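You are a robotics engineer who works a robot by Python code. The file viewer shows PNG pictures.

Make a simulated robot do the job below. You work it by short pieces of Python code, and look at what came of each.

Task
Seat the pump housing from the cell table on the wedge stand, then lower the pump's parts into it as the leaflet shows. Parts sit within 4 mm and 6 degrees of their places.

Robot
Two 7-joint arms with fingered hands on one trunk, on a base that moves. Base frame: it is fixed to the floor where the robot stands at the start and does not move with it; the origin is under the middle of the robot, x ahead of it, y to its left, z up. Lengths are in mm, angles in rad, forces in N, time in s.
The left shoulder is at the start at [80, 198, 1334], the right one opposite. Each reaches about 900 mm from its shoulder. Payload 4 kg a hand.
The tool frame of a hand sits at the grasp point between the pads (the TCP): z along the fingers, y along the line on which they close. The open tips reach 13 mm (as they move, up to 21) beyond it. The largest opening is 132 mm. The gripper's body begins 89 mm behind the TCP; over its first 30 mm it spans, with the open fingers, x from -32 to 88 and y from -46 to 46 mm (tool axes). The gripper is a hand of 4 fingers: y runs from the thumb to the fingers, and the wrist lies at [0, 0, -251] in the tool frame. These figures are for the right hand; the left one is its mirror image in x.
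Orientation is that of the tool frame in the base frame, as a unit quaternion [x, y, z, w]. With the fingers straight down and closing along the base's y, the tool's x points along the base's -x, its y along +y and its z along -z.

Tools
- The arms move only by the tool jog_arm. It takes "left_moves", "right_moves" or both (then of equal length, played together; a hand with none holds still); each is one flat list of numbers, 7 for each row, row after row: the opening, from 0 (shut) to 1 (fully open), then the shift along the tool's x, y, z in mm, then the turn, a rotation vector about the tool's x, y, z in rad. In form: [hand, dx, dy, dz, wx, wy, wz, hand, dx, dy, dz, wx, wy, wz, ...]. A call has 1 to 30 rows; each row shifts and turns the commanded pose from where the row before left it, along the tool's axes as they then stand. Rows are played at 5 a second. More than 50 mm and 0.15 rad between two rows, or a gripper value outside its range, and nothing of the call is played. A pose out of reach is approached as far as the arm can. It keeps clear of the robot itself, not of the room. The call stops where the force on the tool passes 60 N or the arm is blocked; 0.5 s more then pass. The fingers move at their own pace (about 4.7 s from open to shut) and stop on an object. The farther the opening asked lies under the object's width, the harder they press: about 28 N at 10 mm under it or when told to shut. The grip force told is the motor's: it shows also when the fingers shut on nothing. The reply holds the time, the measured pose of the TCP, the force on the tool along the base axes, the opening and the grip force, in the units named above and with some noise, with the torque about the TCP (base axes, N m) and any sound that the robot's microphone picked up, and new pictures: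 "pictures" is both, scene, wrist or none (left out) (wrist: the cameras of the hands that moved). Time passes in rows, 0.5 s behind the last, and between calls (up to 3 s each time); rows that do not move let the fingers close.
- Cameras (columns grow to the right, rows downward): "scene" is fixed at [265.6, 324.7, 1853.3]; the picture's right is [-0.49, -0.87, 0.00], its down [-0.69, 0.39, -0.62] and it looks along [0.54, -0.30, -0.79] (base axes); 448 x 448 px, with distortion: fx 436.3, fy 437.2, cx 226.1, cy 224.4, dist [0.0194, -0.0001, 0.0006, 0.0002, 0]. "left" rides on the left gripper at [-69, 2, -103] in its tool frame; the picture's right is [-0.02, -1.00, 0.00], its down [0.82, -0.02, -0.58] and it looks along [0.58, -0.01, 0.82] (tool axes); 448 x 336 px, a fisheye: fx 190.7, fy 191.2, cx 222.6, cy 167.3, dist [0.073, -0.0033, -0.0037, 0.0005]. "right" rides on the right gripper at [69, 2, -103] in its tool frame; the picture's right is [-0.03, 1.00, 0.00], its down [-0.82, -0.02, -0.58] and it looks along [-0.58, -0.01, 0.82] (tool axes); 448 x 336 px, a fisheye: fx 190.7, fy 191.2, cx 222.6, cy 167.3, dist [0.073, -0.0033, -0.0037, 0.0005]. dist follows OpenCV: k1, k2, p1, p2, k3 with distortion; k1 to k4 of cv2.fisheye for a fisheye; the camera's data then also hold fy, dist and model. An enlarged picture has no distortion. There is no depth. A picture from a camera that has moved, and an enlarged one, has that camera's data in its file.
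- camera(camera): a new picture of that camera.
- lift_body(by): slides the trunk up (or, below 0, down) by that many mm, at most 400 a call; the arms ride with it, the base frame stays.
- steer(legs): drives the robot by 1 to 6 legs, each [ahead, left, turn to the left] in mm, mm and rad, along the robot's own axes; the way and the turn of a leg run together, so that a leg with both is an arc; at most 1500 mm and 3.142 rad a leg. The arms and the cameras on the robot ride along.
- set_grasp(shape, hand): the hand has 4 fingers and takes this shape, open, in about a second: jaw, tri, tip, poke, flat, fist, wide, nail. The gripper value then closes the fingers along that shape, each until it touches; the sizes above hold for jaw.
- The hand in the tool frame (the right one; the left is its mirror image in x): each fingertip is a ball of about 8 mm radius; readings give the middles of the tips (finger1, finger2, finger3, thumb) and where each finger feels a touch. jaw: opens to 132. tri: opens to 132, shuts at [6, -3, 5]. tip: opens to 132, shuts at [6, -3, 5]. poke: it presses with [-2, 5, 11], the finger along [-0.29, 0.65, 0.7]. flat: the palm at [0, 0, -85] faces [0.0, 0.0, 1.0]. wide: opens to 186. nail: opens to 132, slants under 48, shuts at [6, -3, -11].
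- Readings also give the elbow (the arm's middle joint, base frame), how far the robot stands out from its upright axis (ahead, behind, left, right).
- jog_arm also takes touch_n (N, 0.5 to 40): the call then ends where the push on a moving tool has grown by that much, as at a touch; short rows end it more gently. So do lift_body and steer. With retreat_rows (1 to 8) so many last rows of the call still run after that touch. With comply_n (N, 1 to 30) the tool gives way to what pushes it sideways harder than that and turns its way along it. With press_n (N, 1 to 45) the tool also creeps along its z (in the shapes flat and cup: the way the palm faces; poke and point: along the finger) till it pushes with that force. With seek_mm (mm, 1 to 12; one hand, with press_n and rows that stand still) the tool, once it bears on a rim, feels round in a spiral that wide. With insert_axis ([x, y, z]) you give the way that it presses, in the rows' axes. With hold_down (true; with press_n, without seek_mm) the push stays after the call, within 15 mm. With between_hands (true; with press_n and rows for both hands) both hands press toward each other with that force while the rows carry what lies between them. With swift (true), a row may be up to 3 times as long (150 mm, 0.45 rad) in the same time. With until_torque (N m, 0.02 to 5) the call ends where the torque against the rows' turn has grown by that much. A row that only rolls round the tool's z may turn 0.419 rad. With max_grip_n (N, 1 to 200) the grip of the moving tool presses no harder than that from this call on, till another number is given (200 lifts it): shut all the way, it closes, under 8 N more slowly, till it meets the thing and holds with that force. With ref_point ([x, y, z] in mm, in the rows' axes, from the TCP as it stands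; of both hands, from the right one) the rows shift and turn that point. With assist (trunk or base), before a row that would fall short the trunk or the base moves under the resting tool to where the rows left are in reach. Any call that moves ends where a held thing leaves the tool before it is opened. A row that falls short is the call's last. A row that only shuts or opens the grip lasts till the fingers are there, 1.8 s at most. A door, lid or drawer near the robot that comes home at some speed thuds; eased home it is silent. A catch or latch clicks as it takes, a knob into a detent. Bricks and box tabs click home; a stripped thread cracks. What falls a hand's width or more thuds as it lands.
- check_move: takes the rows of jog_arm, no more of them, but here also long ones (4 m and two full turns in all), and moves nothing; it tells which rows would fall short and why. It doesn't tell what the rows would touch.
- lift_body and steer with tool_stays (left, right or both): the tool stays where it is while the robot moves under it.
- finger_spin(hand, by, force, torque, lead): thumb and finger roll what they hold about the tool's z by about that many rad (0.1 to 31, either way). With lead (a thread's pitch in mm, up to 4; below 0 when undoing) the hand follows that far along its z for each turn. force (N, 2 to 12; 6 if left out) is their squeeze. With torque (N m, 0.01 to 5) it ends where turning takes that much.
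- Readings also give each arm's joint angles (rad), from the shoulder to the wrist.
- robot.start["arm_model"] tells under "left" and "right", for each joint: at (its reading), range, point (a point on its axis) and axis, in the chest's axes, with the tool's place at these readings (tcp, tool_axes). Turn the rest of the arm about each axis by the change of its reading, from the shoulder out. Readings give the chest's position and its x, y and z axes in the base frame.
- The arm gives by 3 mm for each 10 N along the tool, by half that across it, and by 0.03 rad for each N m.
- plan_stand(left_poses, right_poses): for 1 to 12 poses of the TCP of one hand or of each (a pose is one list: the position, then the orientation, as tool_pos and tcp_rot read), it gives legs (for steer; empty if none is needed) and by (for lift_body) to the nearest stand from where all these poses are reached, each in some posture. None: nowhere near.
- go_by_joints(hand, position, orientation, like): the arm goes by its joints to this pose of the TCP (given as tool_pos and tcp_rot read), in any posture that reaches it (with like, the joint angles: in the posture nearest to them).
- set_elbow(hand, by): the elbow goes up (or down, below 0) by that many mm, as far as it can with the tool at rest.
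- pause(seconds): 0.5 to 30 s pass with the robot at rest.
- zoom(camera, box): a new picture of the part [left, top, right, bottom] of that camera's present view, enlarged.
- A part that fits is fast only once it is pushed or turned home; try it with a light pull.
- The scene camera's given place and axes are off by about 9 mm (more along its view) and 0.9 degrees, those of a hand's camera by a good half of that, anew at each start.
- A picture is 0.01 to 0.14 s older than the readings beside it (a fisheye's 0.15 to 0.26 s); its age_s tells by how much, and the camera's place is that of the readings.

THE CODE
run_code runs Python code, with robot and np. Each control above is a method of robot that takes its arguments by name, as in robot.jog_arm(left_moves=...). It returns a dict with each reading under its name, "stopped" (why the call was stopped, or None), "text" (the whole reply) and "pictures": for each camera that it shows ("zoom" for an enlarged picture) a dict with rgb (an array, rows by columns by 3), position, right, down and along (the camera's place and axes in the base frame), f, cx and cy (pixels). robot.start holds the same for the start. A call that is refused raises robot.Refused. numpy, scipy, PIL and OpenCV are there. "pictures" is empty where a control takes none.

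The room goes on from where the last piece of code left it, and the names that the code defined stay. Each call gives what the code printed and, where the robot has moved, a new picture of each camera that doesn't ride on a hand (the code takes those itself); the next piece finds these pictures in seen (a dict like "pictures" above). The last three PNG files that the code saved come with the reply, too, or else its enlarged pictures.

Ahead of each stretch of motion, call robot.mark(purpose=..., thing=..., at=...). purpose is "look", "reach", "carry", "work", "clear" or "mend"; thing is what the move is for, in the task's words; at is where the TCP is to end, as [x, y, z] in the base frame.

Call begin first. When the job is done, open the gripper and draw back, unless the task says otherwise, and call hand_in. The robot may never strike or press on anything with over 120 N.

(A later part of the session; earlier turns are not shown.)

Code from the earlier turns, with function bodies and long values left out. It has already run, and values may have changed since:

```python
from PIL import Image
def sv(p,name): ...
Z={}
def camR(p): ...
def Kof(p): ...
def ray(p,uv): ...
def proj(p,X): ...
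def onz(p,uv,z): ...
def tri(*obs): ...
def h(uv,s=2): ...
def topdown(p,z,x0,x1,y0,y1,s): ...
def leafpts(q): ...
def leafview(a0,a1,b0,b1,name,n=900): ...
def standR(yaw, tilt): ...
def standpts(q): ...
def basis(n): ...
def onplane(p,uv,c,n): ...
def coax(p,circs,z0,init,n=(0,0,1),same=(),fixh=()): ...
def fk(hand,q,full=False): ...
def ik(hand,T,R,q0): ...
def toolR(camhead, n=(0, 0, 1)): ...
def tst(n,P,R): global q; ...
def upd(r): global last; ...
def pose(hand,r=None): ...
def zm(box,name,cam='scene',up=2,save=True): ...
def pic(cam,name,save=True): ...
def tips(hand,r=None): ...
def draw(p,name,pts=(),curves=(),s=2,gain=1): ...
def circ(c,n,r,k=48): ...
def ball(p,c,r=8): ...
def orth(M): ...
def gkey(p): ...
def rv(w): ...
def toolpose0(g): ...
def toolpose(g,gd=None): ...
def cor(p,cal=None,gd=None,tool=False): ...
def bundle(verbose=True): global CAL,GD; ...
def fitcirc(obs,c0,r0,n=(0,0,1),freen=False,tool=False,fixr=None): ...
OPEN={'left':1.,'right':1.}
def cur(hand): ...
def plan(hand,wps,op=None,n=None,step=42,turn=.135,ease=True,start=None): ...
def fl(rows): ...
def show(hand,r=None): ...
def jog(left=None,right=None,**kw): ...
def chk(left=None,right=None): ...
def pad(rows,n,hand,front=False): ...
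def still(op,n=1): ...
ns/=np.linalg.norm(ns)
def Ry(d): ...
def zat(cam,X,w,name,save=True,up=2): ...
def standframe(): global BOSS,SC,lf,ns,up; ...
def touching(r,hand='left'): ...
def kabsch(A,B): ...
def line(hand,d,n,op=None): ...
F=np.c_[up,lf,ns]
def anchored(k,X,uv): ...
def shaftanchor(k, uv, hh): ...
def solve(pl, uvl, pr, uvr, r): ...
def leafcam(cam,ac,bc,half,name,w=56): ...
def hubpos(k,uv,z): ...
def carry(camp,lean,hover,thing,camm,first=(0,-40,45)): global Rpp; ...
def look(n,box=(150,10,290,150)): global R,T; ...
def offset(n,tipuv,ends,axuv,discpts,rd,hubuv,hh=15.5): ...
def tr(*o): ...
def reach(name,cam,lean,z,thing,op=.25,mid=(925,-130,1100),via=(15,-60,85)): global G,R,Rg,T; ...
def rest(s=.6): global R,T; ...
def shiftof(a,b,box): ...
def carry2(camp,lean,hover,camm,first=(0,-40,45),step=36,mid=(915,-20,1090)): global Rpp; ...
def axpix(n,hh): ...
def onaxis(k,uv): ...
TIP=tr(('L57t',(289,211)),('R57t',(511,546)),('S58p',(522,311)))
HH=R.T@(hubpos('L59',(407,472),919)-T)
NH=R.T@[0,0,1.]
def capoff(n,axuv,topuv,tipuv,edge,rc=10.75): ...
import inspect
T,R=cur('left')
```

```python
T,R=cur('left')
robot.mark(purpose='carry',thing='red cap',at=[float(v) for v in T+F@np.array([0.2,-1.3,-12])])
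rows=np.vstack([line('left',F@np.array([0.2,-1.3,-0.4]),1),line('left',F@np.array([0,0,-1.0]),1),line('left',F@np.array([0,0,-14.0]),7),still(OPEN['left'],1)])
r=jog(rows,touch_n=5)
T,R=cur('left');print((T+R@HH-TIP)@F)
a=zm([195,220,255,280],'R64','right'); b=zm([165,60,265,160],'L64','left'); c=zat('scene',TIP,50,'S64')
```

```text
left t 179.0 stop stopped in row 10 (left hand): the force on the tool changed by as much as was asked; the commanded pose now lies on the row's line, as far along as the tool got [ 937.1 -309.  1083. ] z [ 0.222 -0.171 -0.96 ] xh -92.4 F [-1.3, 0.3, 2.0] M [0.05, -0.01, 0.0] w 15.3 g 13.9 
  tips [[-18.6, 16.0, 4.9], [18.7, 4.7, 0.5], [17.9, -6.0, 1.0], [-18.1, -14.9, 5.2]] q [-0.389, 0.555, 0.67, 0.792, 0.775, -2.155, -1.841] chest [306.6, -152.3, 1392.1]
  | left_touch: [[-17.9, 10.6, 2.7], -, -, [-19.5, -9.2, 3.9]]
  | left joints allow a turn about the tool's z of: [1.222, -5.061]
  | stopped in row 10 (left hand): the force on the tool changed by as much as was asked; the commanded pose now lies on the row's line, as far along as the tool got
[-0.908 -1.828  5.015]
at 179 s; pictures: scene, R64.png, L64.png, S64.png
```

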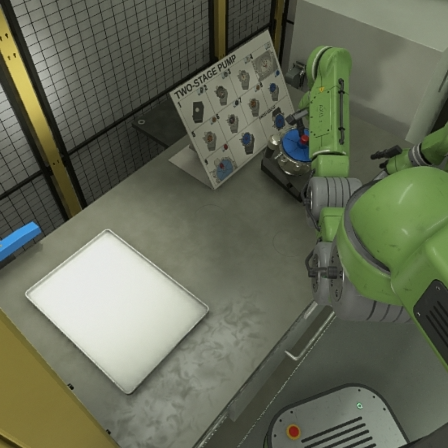

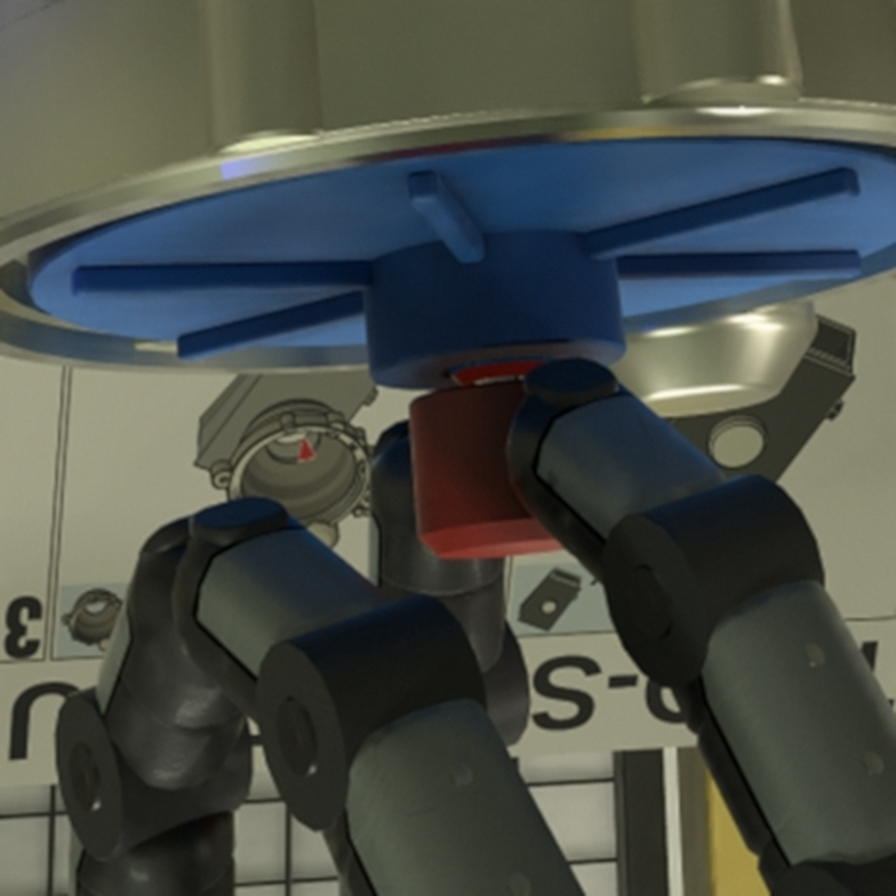

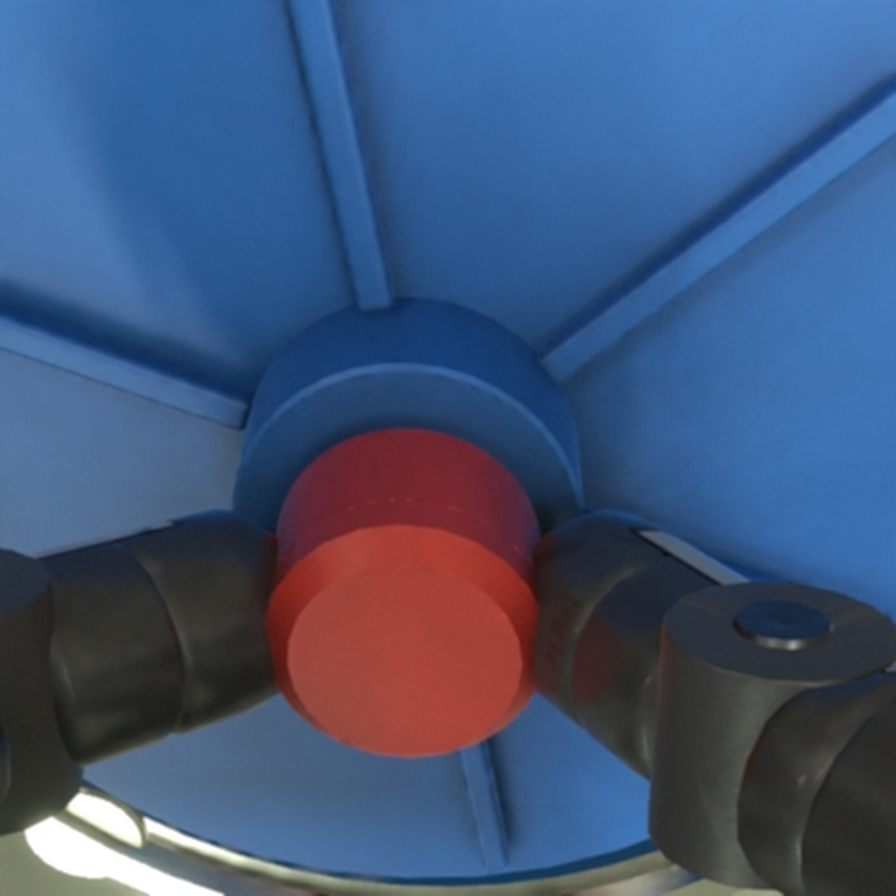

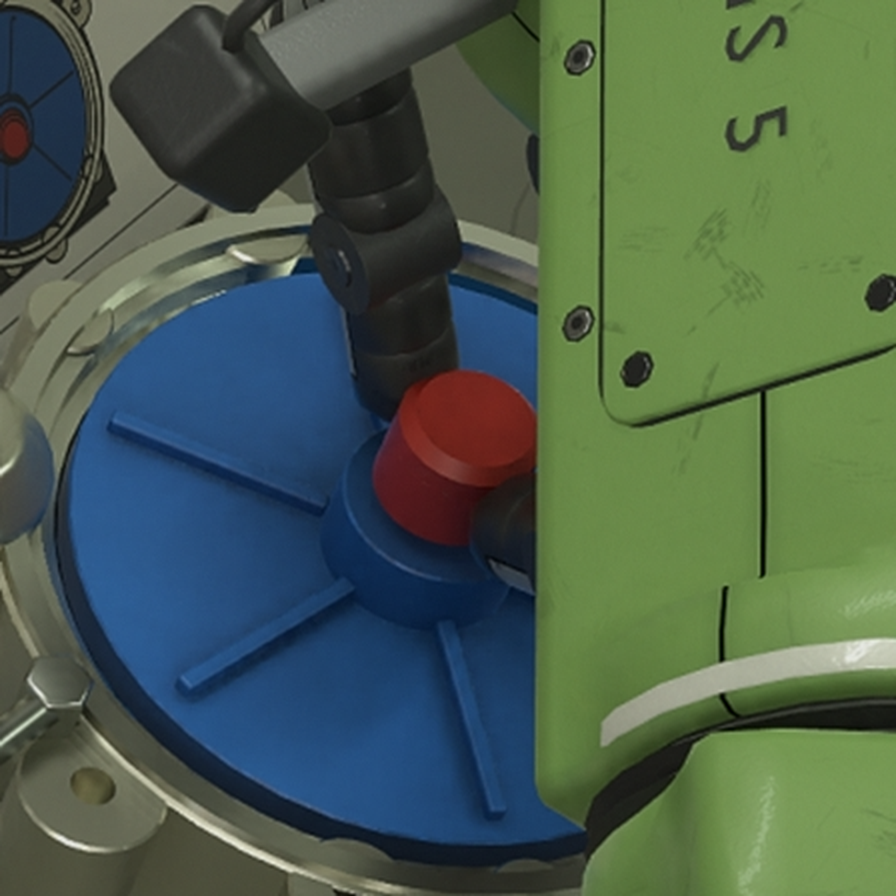

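```python
print(list(Z.keys()))
a=zm([245,45,285,85],'LF1','scene'); b=zm([255,75,300,135],'LF2','scene'); c=zm([215,232,240,257],'R65','right')
```

```text
['leaf', 'tray', 'hous', 'l1', 'l2', 'l3', 'l4', 'stand', 'imp', 'shaft', 'r1', 'r2', 'r3', 'hous2', 'cover', 'small', 'b1', 'b2', 'b3', 'rtips0', 'L1', 'R1', 'L1h', 'R1s', 'L1t', 'L1fa', 'L1fb', 'R1h', 'S1f', 'R1leaf', 'S0', 'L0', 'R0', 'R1fa', 'R1fb', 'blue', '_', 'L2', 'R2', 'R2h', 'L2s', 'L2f', 'S2f', 'R3', 'R3h', 'R4', 'R4h', 'R4b', 'S4', 'R5b', 'R6b', 'S6', 'R7b', 'S7', 'R7h', 'R8', 'S8', 'R8p', 'L8d', 'L8w', 'R8s', 'L8s', 'L8i', 'L9s', 'S9', 'L10s', 'S10', 'L11', 'L11s', 'R11p', 'L12s', 'R12p', 'L13s', 'R13p', 'L14s', 'R14p', 'R14t', 'L14w', 'L15', 'L15w', 'S15', 'L15i', 'L15c', 'S15p', 'L16w', 'S16', 'L17w', 'S17', 'L18w', 'S18', 'L19w', 'R19t', 'L20w', 'R20t', 'L20b', 'R20b', 'L21w', 'R21t', 'L22w', 'R22p', 'L23', 'L23w', 'R23p', 'L24w', 'L25w', 'R25p', 'S25p', '_l', 'L26', 'L27', 'L28', 'L29', 'R29', 'L30', 'R30', 'L31', 'R31', 'L32', 'R32', 'L33', 'R33', 'S33p', 'L34', 'S34', 'L35', 'L36', 'L37', 'L38', 'L39', 'L40', 'L41', 'R41', 'L42', 'R42', 'L43', 'R43', 'L44', 'R44', 'S44p', 'L45', 'S45p', 'L46', 'L47', 'R47', 'L48', 'R48', 'L49', 'R49', 'S49p', 'L50', 'L51', 'L52', 'L53', 'L54', 'R54', 'L55', 'R55', 'L56', 'R56', 'L57', 'R57', 'R57t', 'L57t', 'L58', 'S58p', 'L59', 'L60', 'R60', 'S60', 'L61', 'R61', 'S61', 'L62', 'R62', 'S62', 'R63', 'L63', 'S63', 'R64', 'L64', 'S64']
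at 179 s; pictures: LF1.png, LF2.png, R65.png
```

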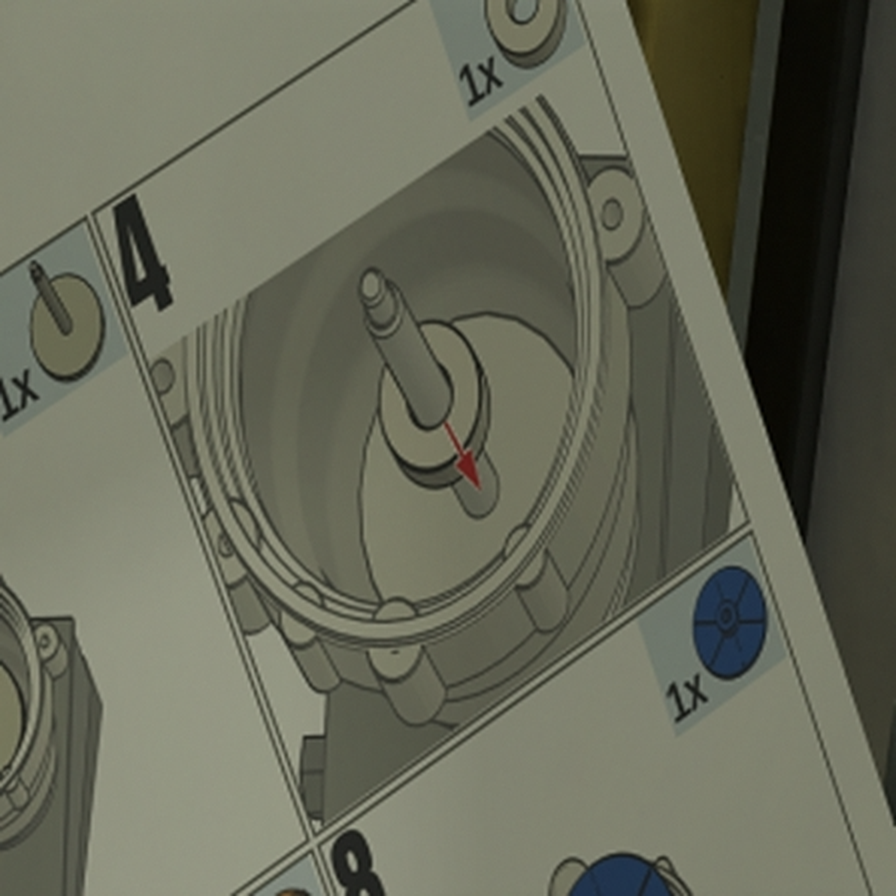

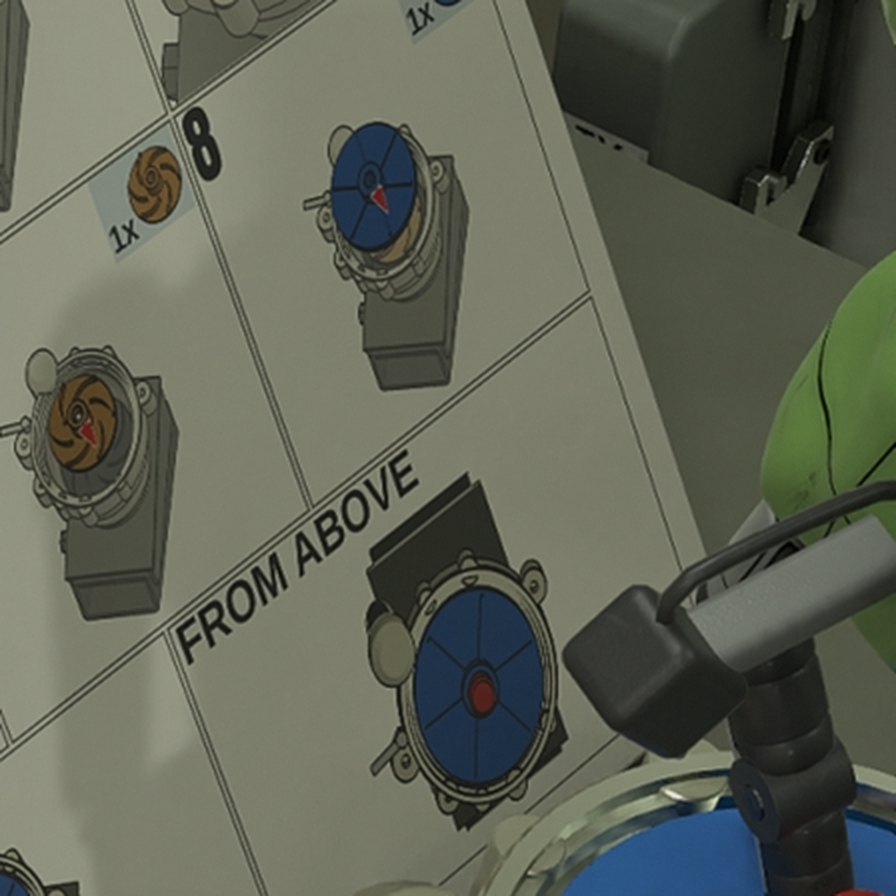

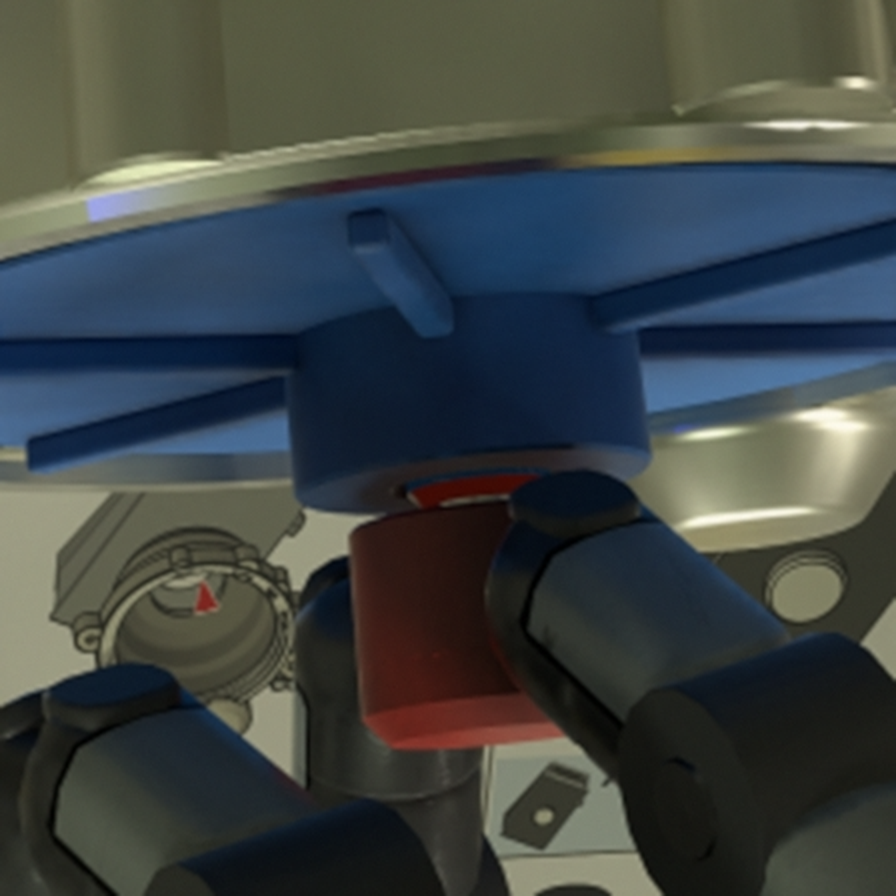

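```python
a=zm([205,140,245,190],'LF3','scene'); b=zm([235,125,265,160],'LF4','scene'); c=zm([265,108,293,136],'LF5','scene')
```

```text
at 179 s; pictures: LF3.png, LF4.png, LF5.png
```

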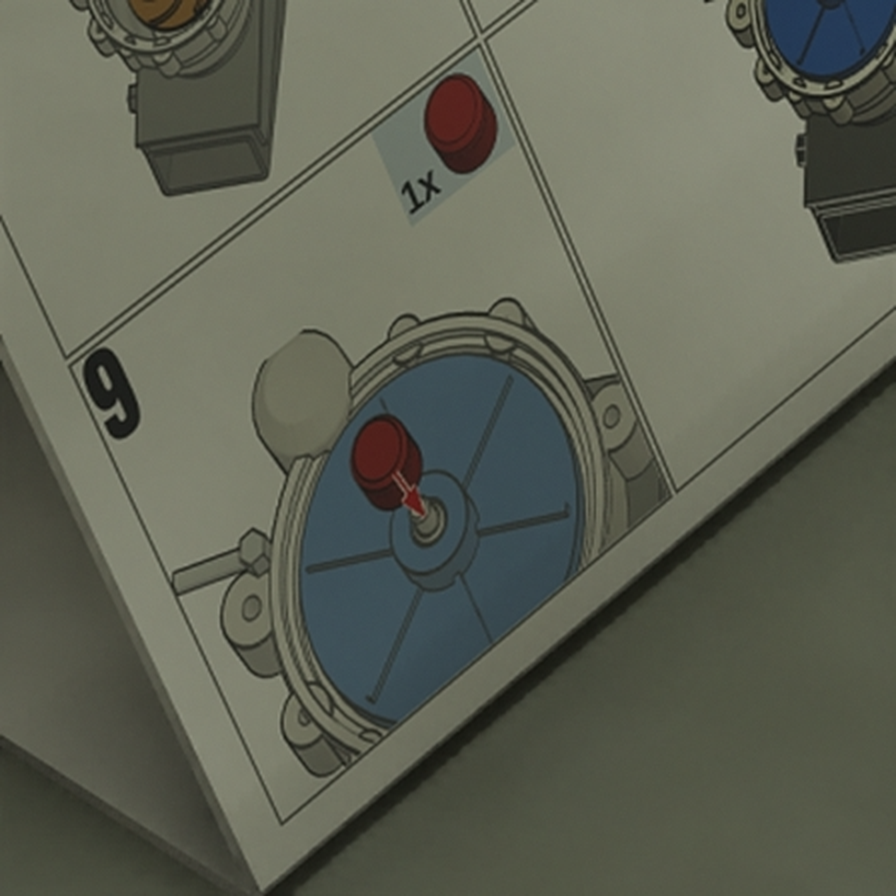

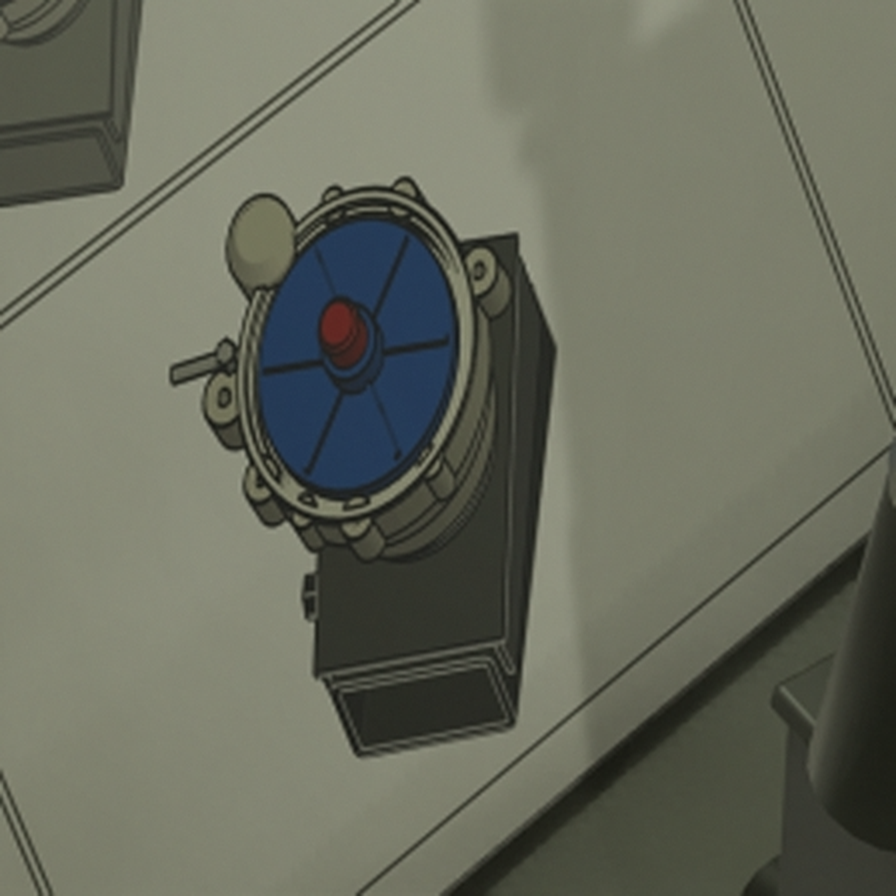

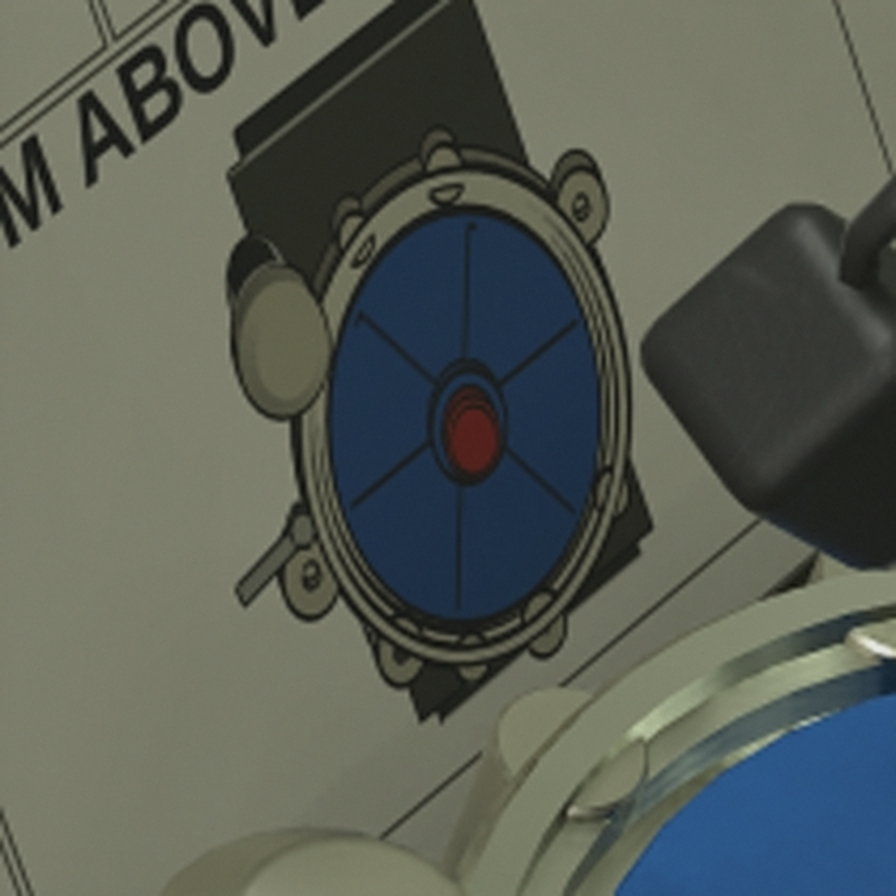

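```python
T,R=cur('left')
robot.mark(purpose='work',thing='red cap',at=[float(v) for v in T-1.5*ns])
r=jog(still(OPEN['left'],6),press_n=9,insert_axis=[float(v) for v in R.T@(-ns)])
T,R=cur('left');print((T+R@HH-TIP)@F)
print([l for l in r['text'].split('\n') if 'sound' in l or 'mean' in l or 'press' in l])
b=zm([165,60,265,160],'L66','left'); c=zat('scene',TIP,50,'S66'); a=zm([215,232,240,257],'R66','right')
```

```text
left t 180.3 stop None [ 938.7 -308.7 1082.3] z [ 0.225 -0.168 -0.96 ] xh -92.4 F [-4.2, 0.2, 6.8] M [0.16, 0.0, 0.11] w 15.6 g 14.0 
  tips [[-18.6, 16.0, 4.9], [18.7, 4.7, 0.5], [17.9, -6.0, 1.0], [-18.9, -14.8, 3.9]] q [-0.389, 0.562, 0.658, 0.789, 0.763, -2.14, -1.852] chest [304.4, -151.4, 1391.8]
  | left_mean force: [-2.87, -0.05, 5.64]
  | left_touch: [[-18.6, 10.9, 4.2], -, -, [-18.9, -10.2, 2.4]]
  | right_mean force: [-0.16, 0.04, -0.1]
  | left joints allow a turn about the tool's z of: [1.222, -5.061]
[ 0.087 -1.345  3.894]
['left_mean force: [-2.87, -0.05, 5.64]', 'right_mean force: [-0.16, 0.04, -0.1]']
at 180 s; pictures: scene, L66.png, S66.png, R66.png
```

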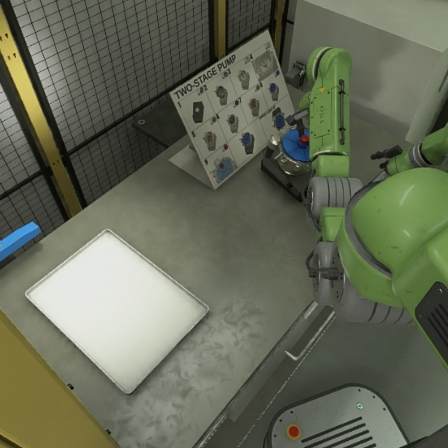

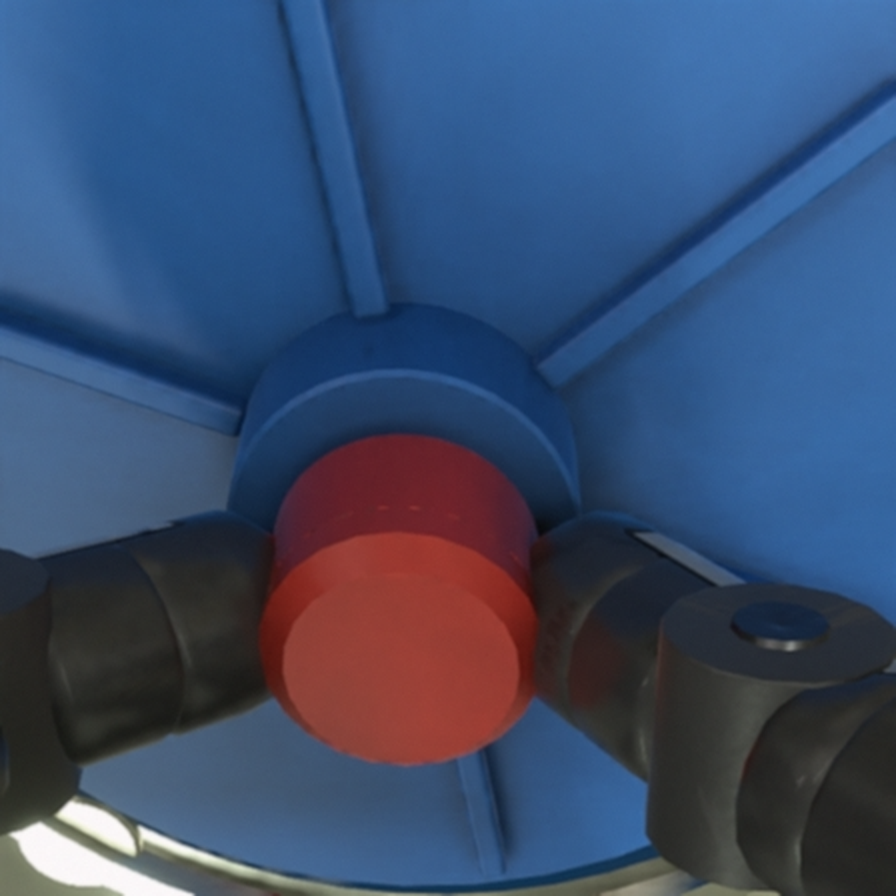

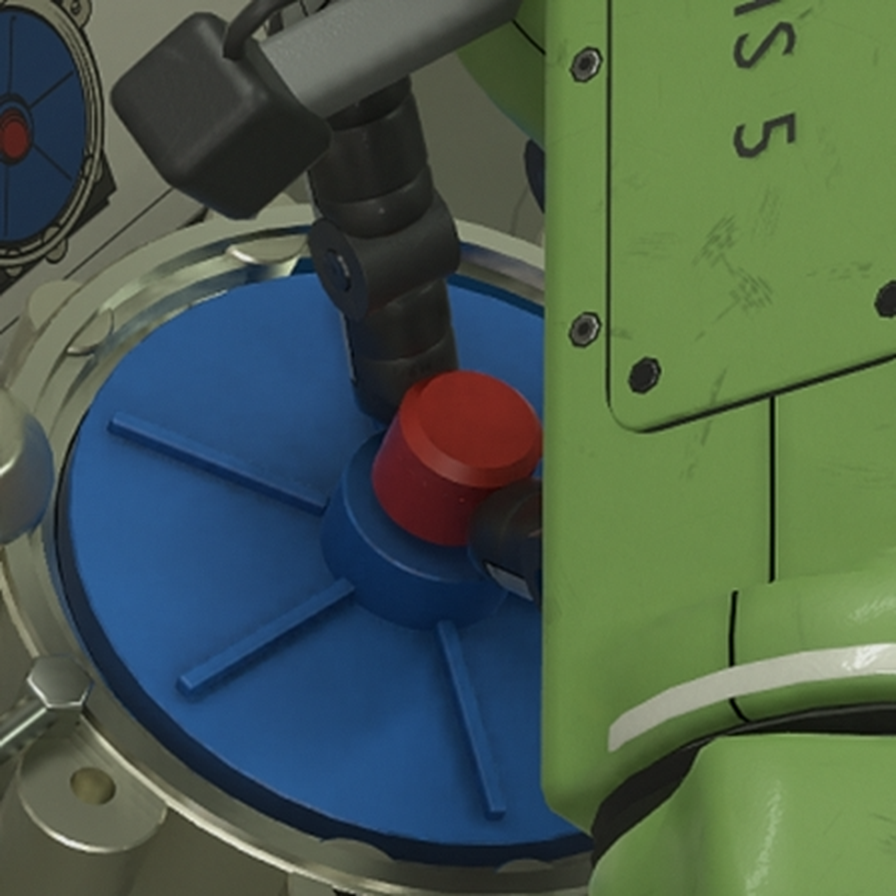

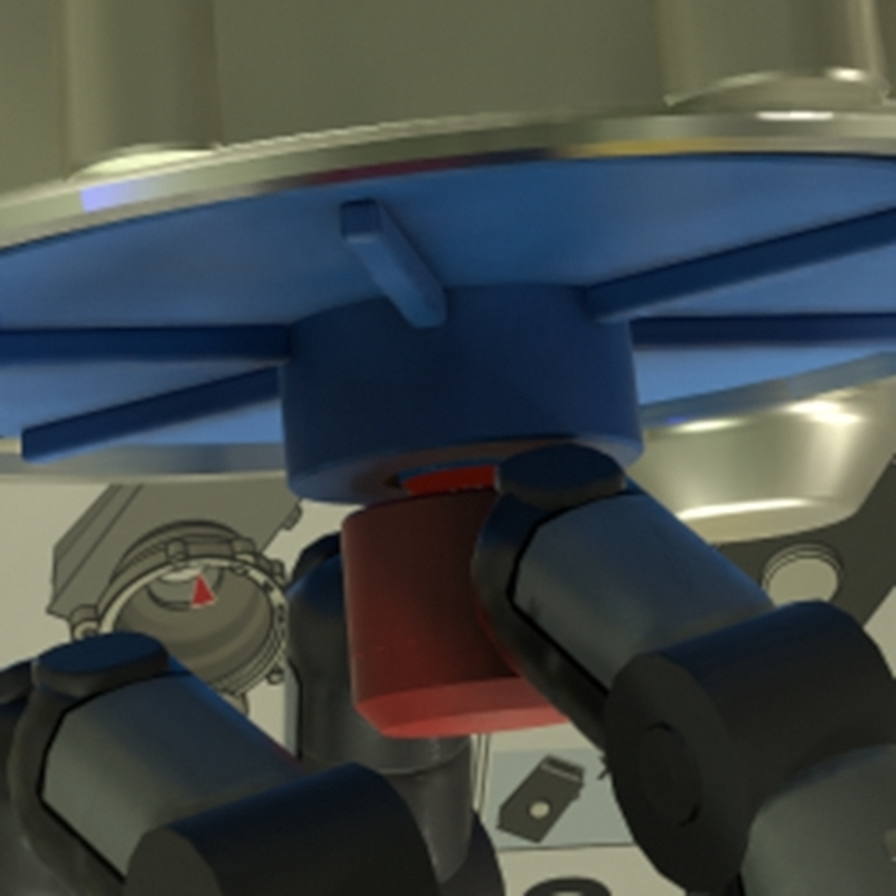

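```python
def sv(name,out,box=None,s=4):
    im=Image.fromarray(np.asarray(Z[name]['rgb']).astype(np.uint8))
    if box: im=im.crop(box)
    im=im.resize((im.width*s,im.height*s),Image.LANCZOS); 
    return im
W=Image.new('RGB',(1600,800))
W.paste(sv('R60','',(150,130,350,330)),(0,0));W.paste(sv('R64','',(150,130,350,330)),(800,0));W.save('cmp.png')
print(Z['R60']['f'],Z['R64']['f'],Z['R57t']['f'])
sv('R57t','',None,2).save('cmp2.png')
```

```text
1199.8 1199.8 1222.5
at 180 s; pictures: cmp.png, cmp2.png
```

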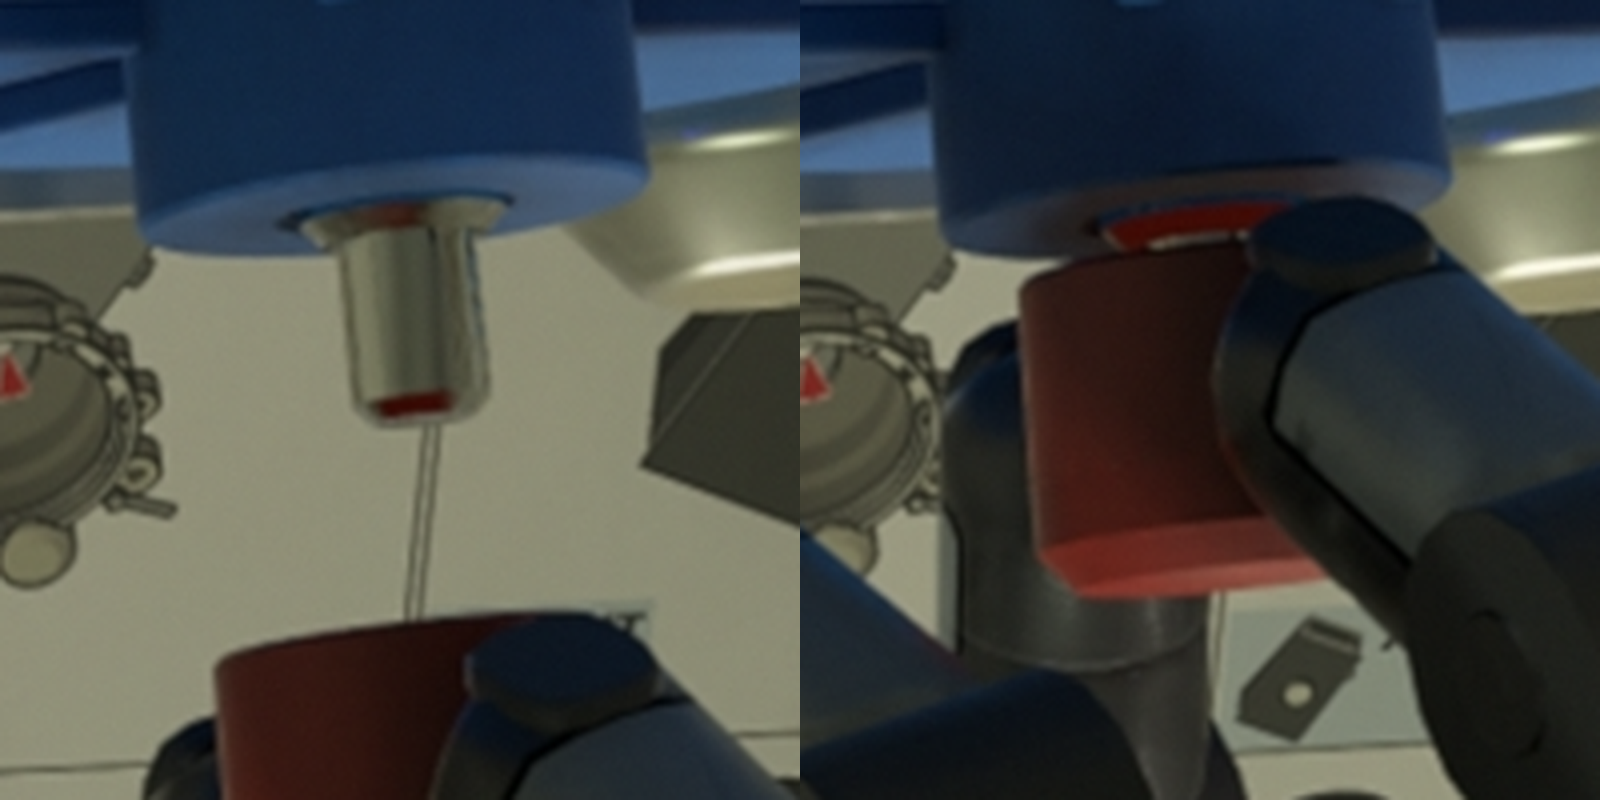

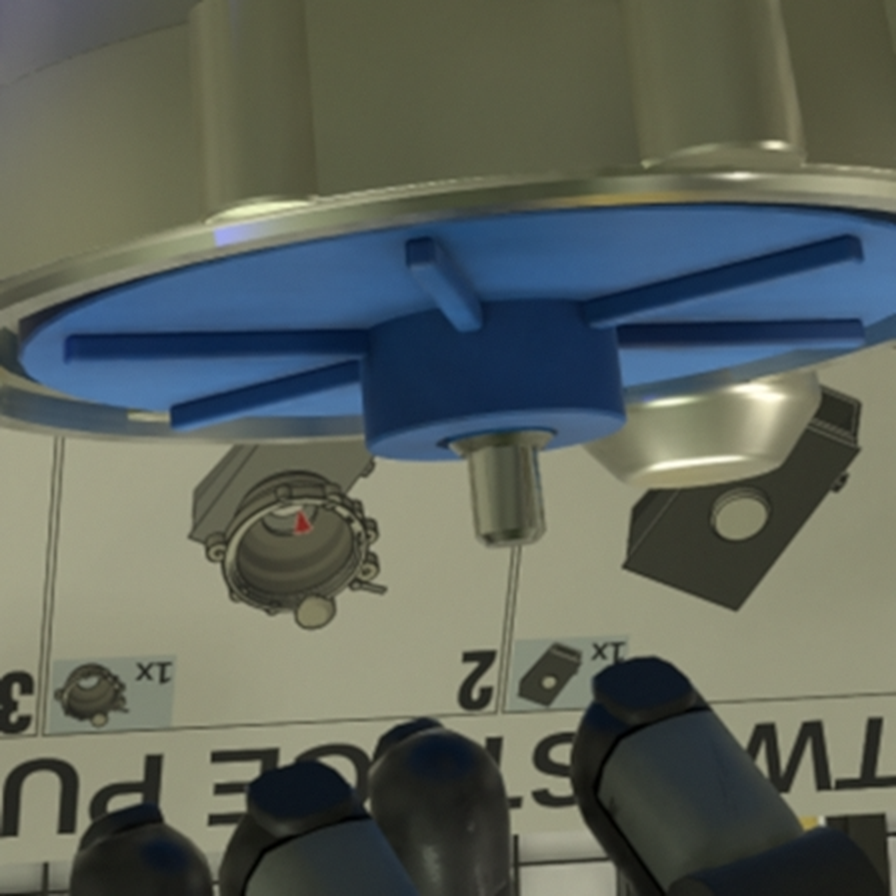

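```python
from scipy.optimize import least_squares
p=cor(Z['L66'])
# top face (r2), chamfer start (r=11), seam, bottom
top=[(284,665),(518,665),(400,573),(402,765)]
ch=[(400,532),(260,640),(330,548),(470,548)]
seam=[(400,507),(345,517),(455,515)]
bot=[(402,434),(320,463),(490,466)]
def res(x):
    C=TIP+F@x[:3];out=[]
    for pts,hh,rr in((top,0,x[3]),(ch,-x[4],11),(seam,-x[5],11),(bot,-x[6],11)):
        for uv in pts:
            d=ray(p,h(uv));P0=C+hh*ns;t=((P0-p['position'])@ns)/(d@ns);out.append(np.linalg.norm(p['position']+t*d-P0)-rr)
    return out
s=least_squares(res,[0,0,9,9,3,7,18]);print(s.x,np.round(s.fun,2))
```

```text
[-0.362 -0.674  7.489  9.004  2.211  5.717 16.173] [-0.   -0.05  0.03  0.02  0.04  0.04 -0.13  0.09 -0.03 -0.11  0.13  0.16 -0.02 -0.18]
at 180 s; pictures: none, as the robot has not moved
```

```python
T,R=cur('left')
robot.mark(purpose='clear',thing='red cap',at=[float(v) for v in T+26*ns])
rows=np.vstack([still(0.17,1),line('left',26*ns,3,op=0.18),still(0.18,1)])
r=jog(rows)
T,R=cur('left');print((T+R@HH-TIP)@F)
print([l for l in r['text'].split('\n') if 'sound' in l])
b=zm([165,50,265,150],'L67','left'); c=zat('scene',TIP,50,'S67'); a=zm([215,232,240,257],'R67','right')
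```

```text
left t 182.4 stop None [ 934.7 -310.4 1101.7] z [ 0.223 -0.169 -0.96 ] xh -92.4 F [-0.1, -0.5, 0.4] M [-0.02, -0.01, -0.01] w 22.3 g 0.1 
  tips [[-18.0, 20.1, 6.5], [18.5, 18.0, 4.8], [17.9, -17.5, 5.2], [-19.0, -19.2, 4.5]] q [-0.396, 0.55, 0.723, 0.785, 0.806, -2.215, -1.799] chest [306.8, -152.6, 1391.3]
  | left joints allow a turn about the tool's z of: [1.222, -4.887]
[ 0.176 -2.252 23.983]
[]
at 182 s; pictures: scene, L67.png, S67.png, R67.png
```

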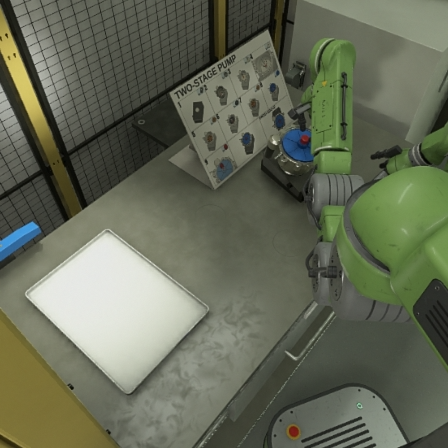

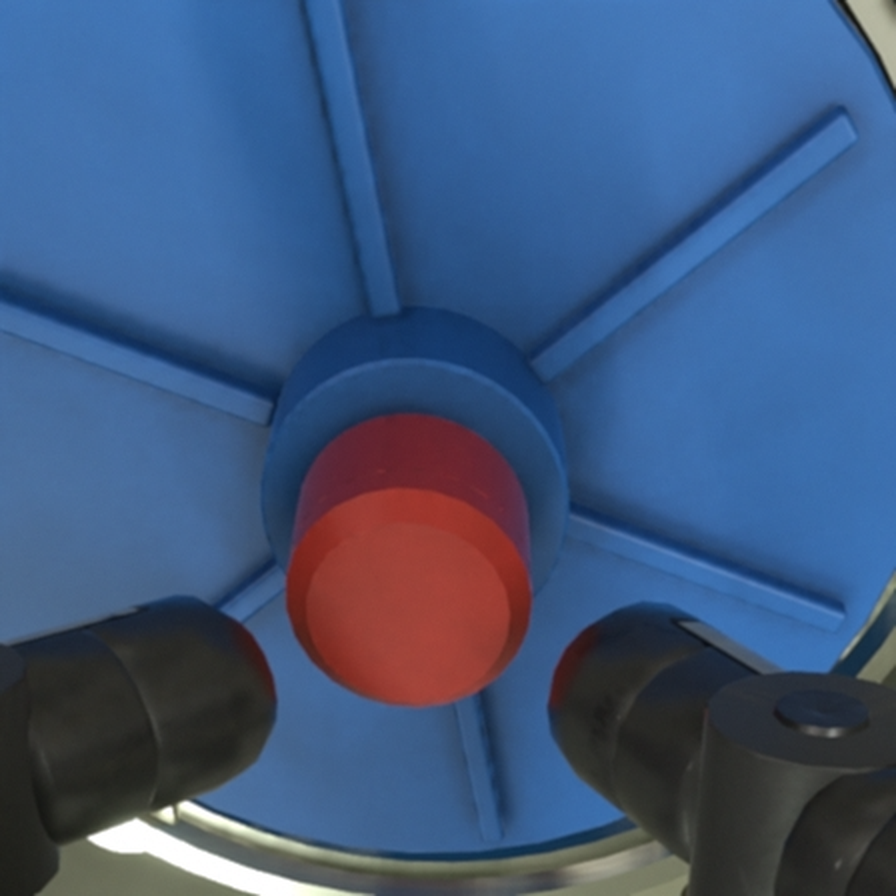

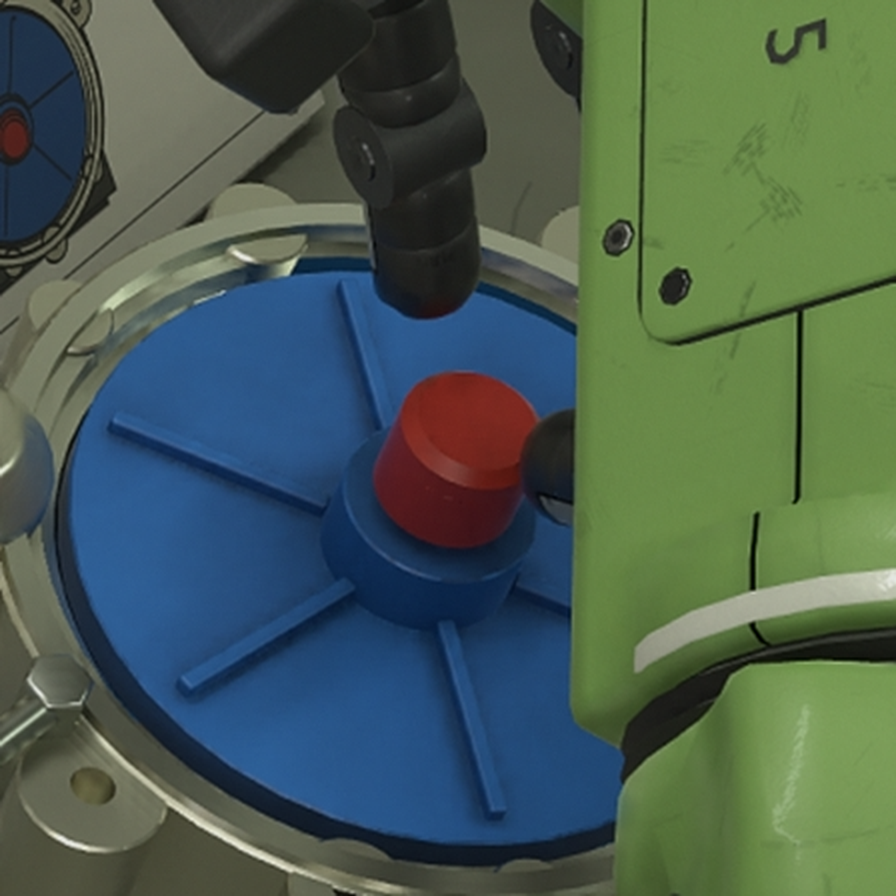

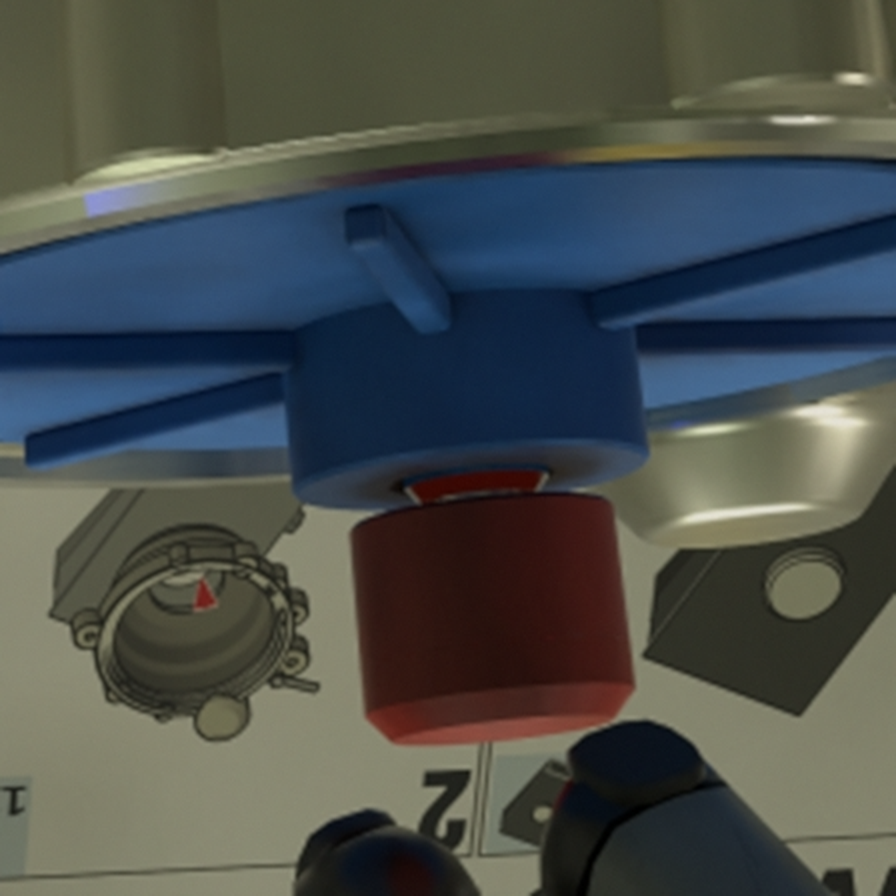

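```python
ims=[]
for i in range(4):
    p=zm([240,132,254,146],'LF6','scene',save=False);ims.append(np.asarray(p['rgb']).astype(float))
print(p['f'],Z['LF4']['f'])
im=np.mean(ims,0);im=np.clip((im/255)**0.7*255*1.2,0,255).astype(np.uint8)
I=Image.fromarray(im);I.resize((896,896),Image.LANCZOS).save('LF6.png')
I.crop((168,168,280,280)).resize((896,896),Image.BICUBIC).save('LF6c.png')
_=pic('left','L67full')
```

```text
6901.4 5604.3
at 182 s; pictures: LF6.png, LF6c.png, L67full.png
```

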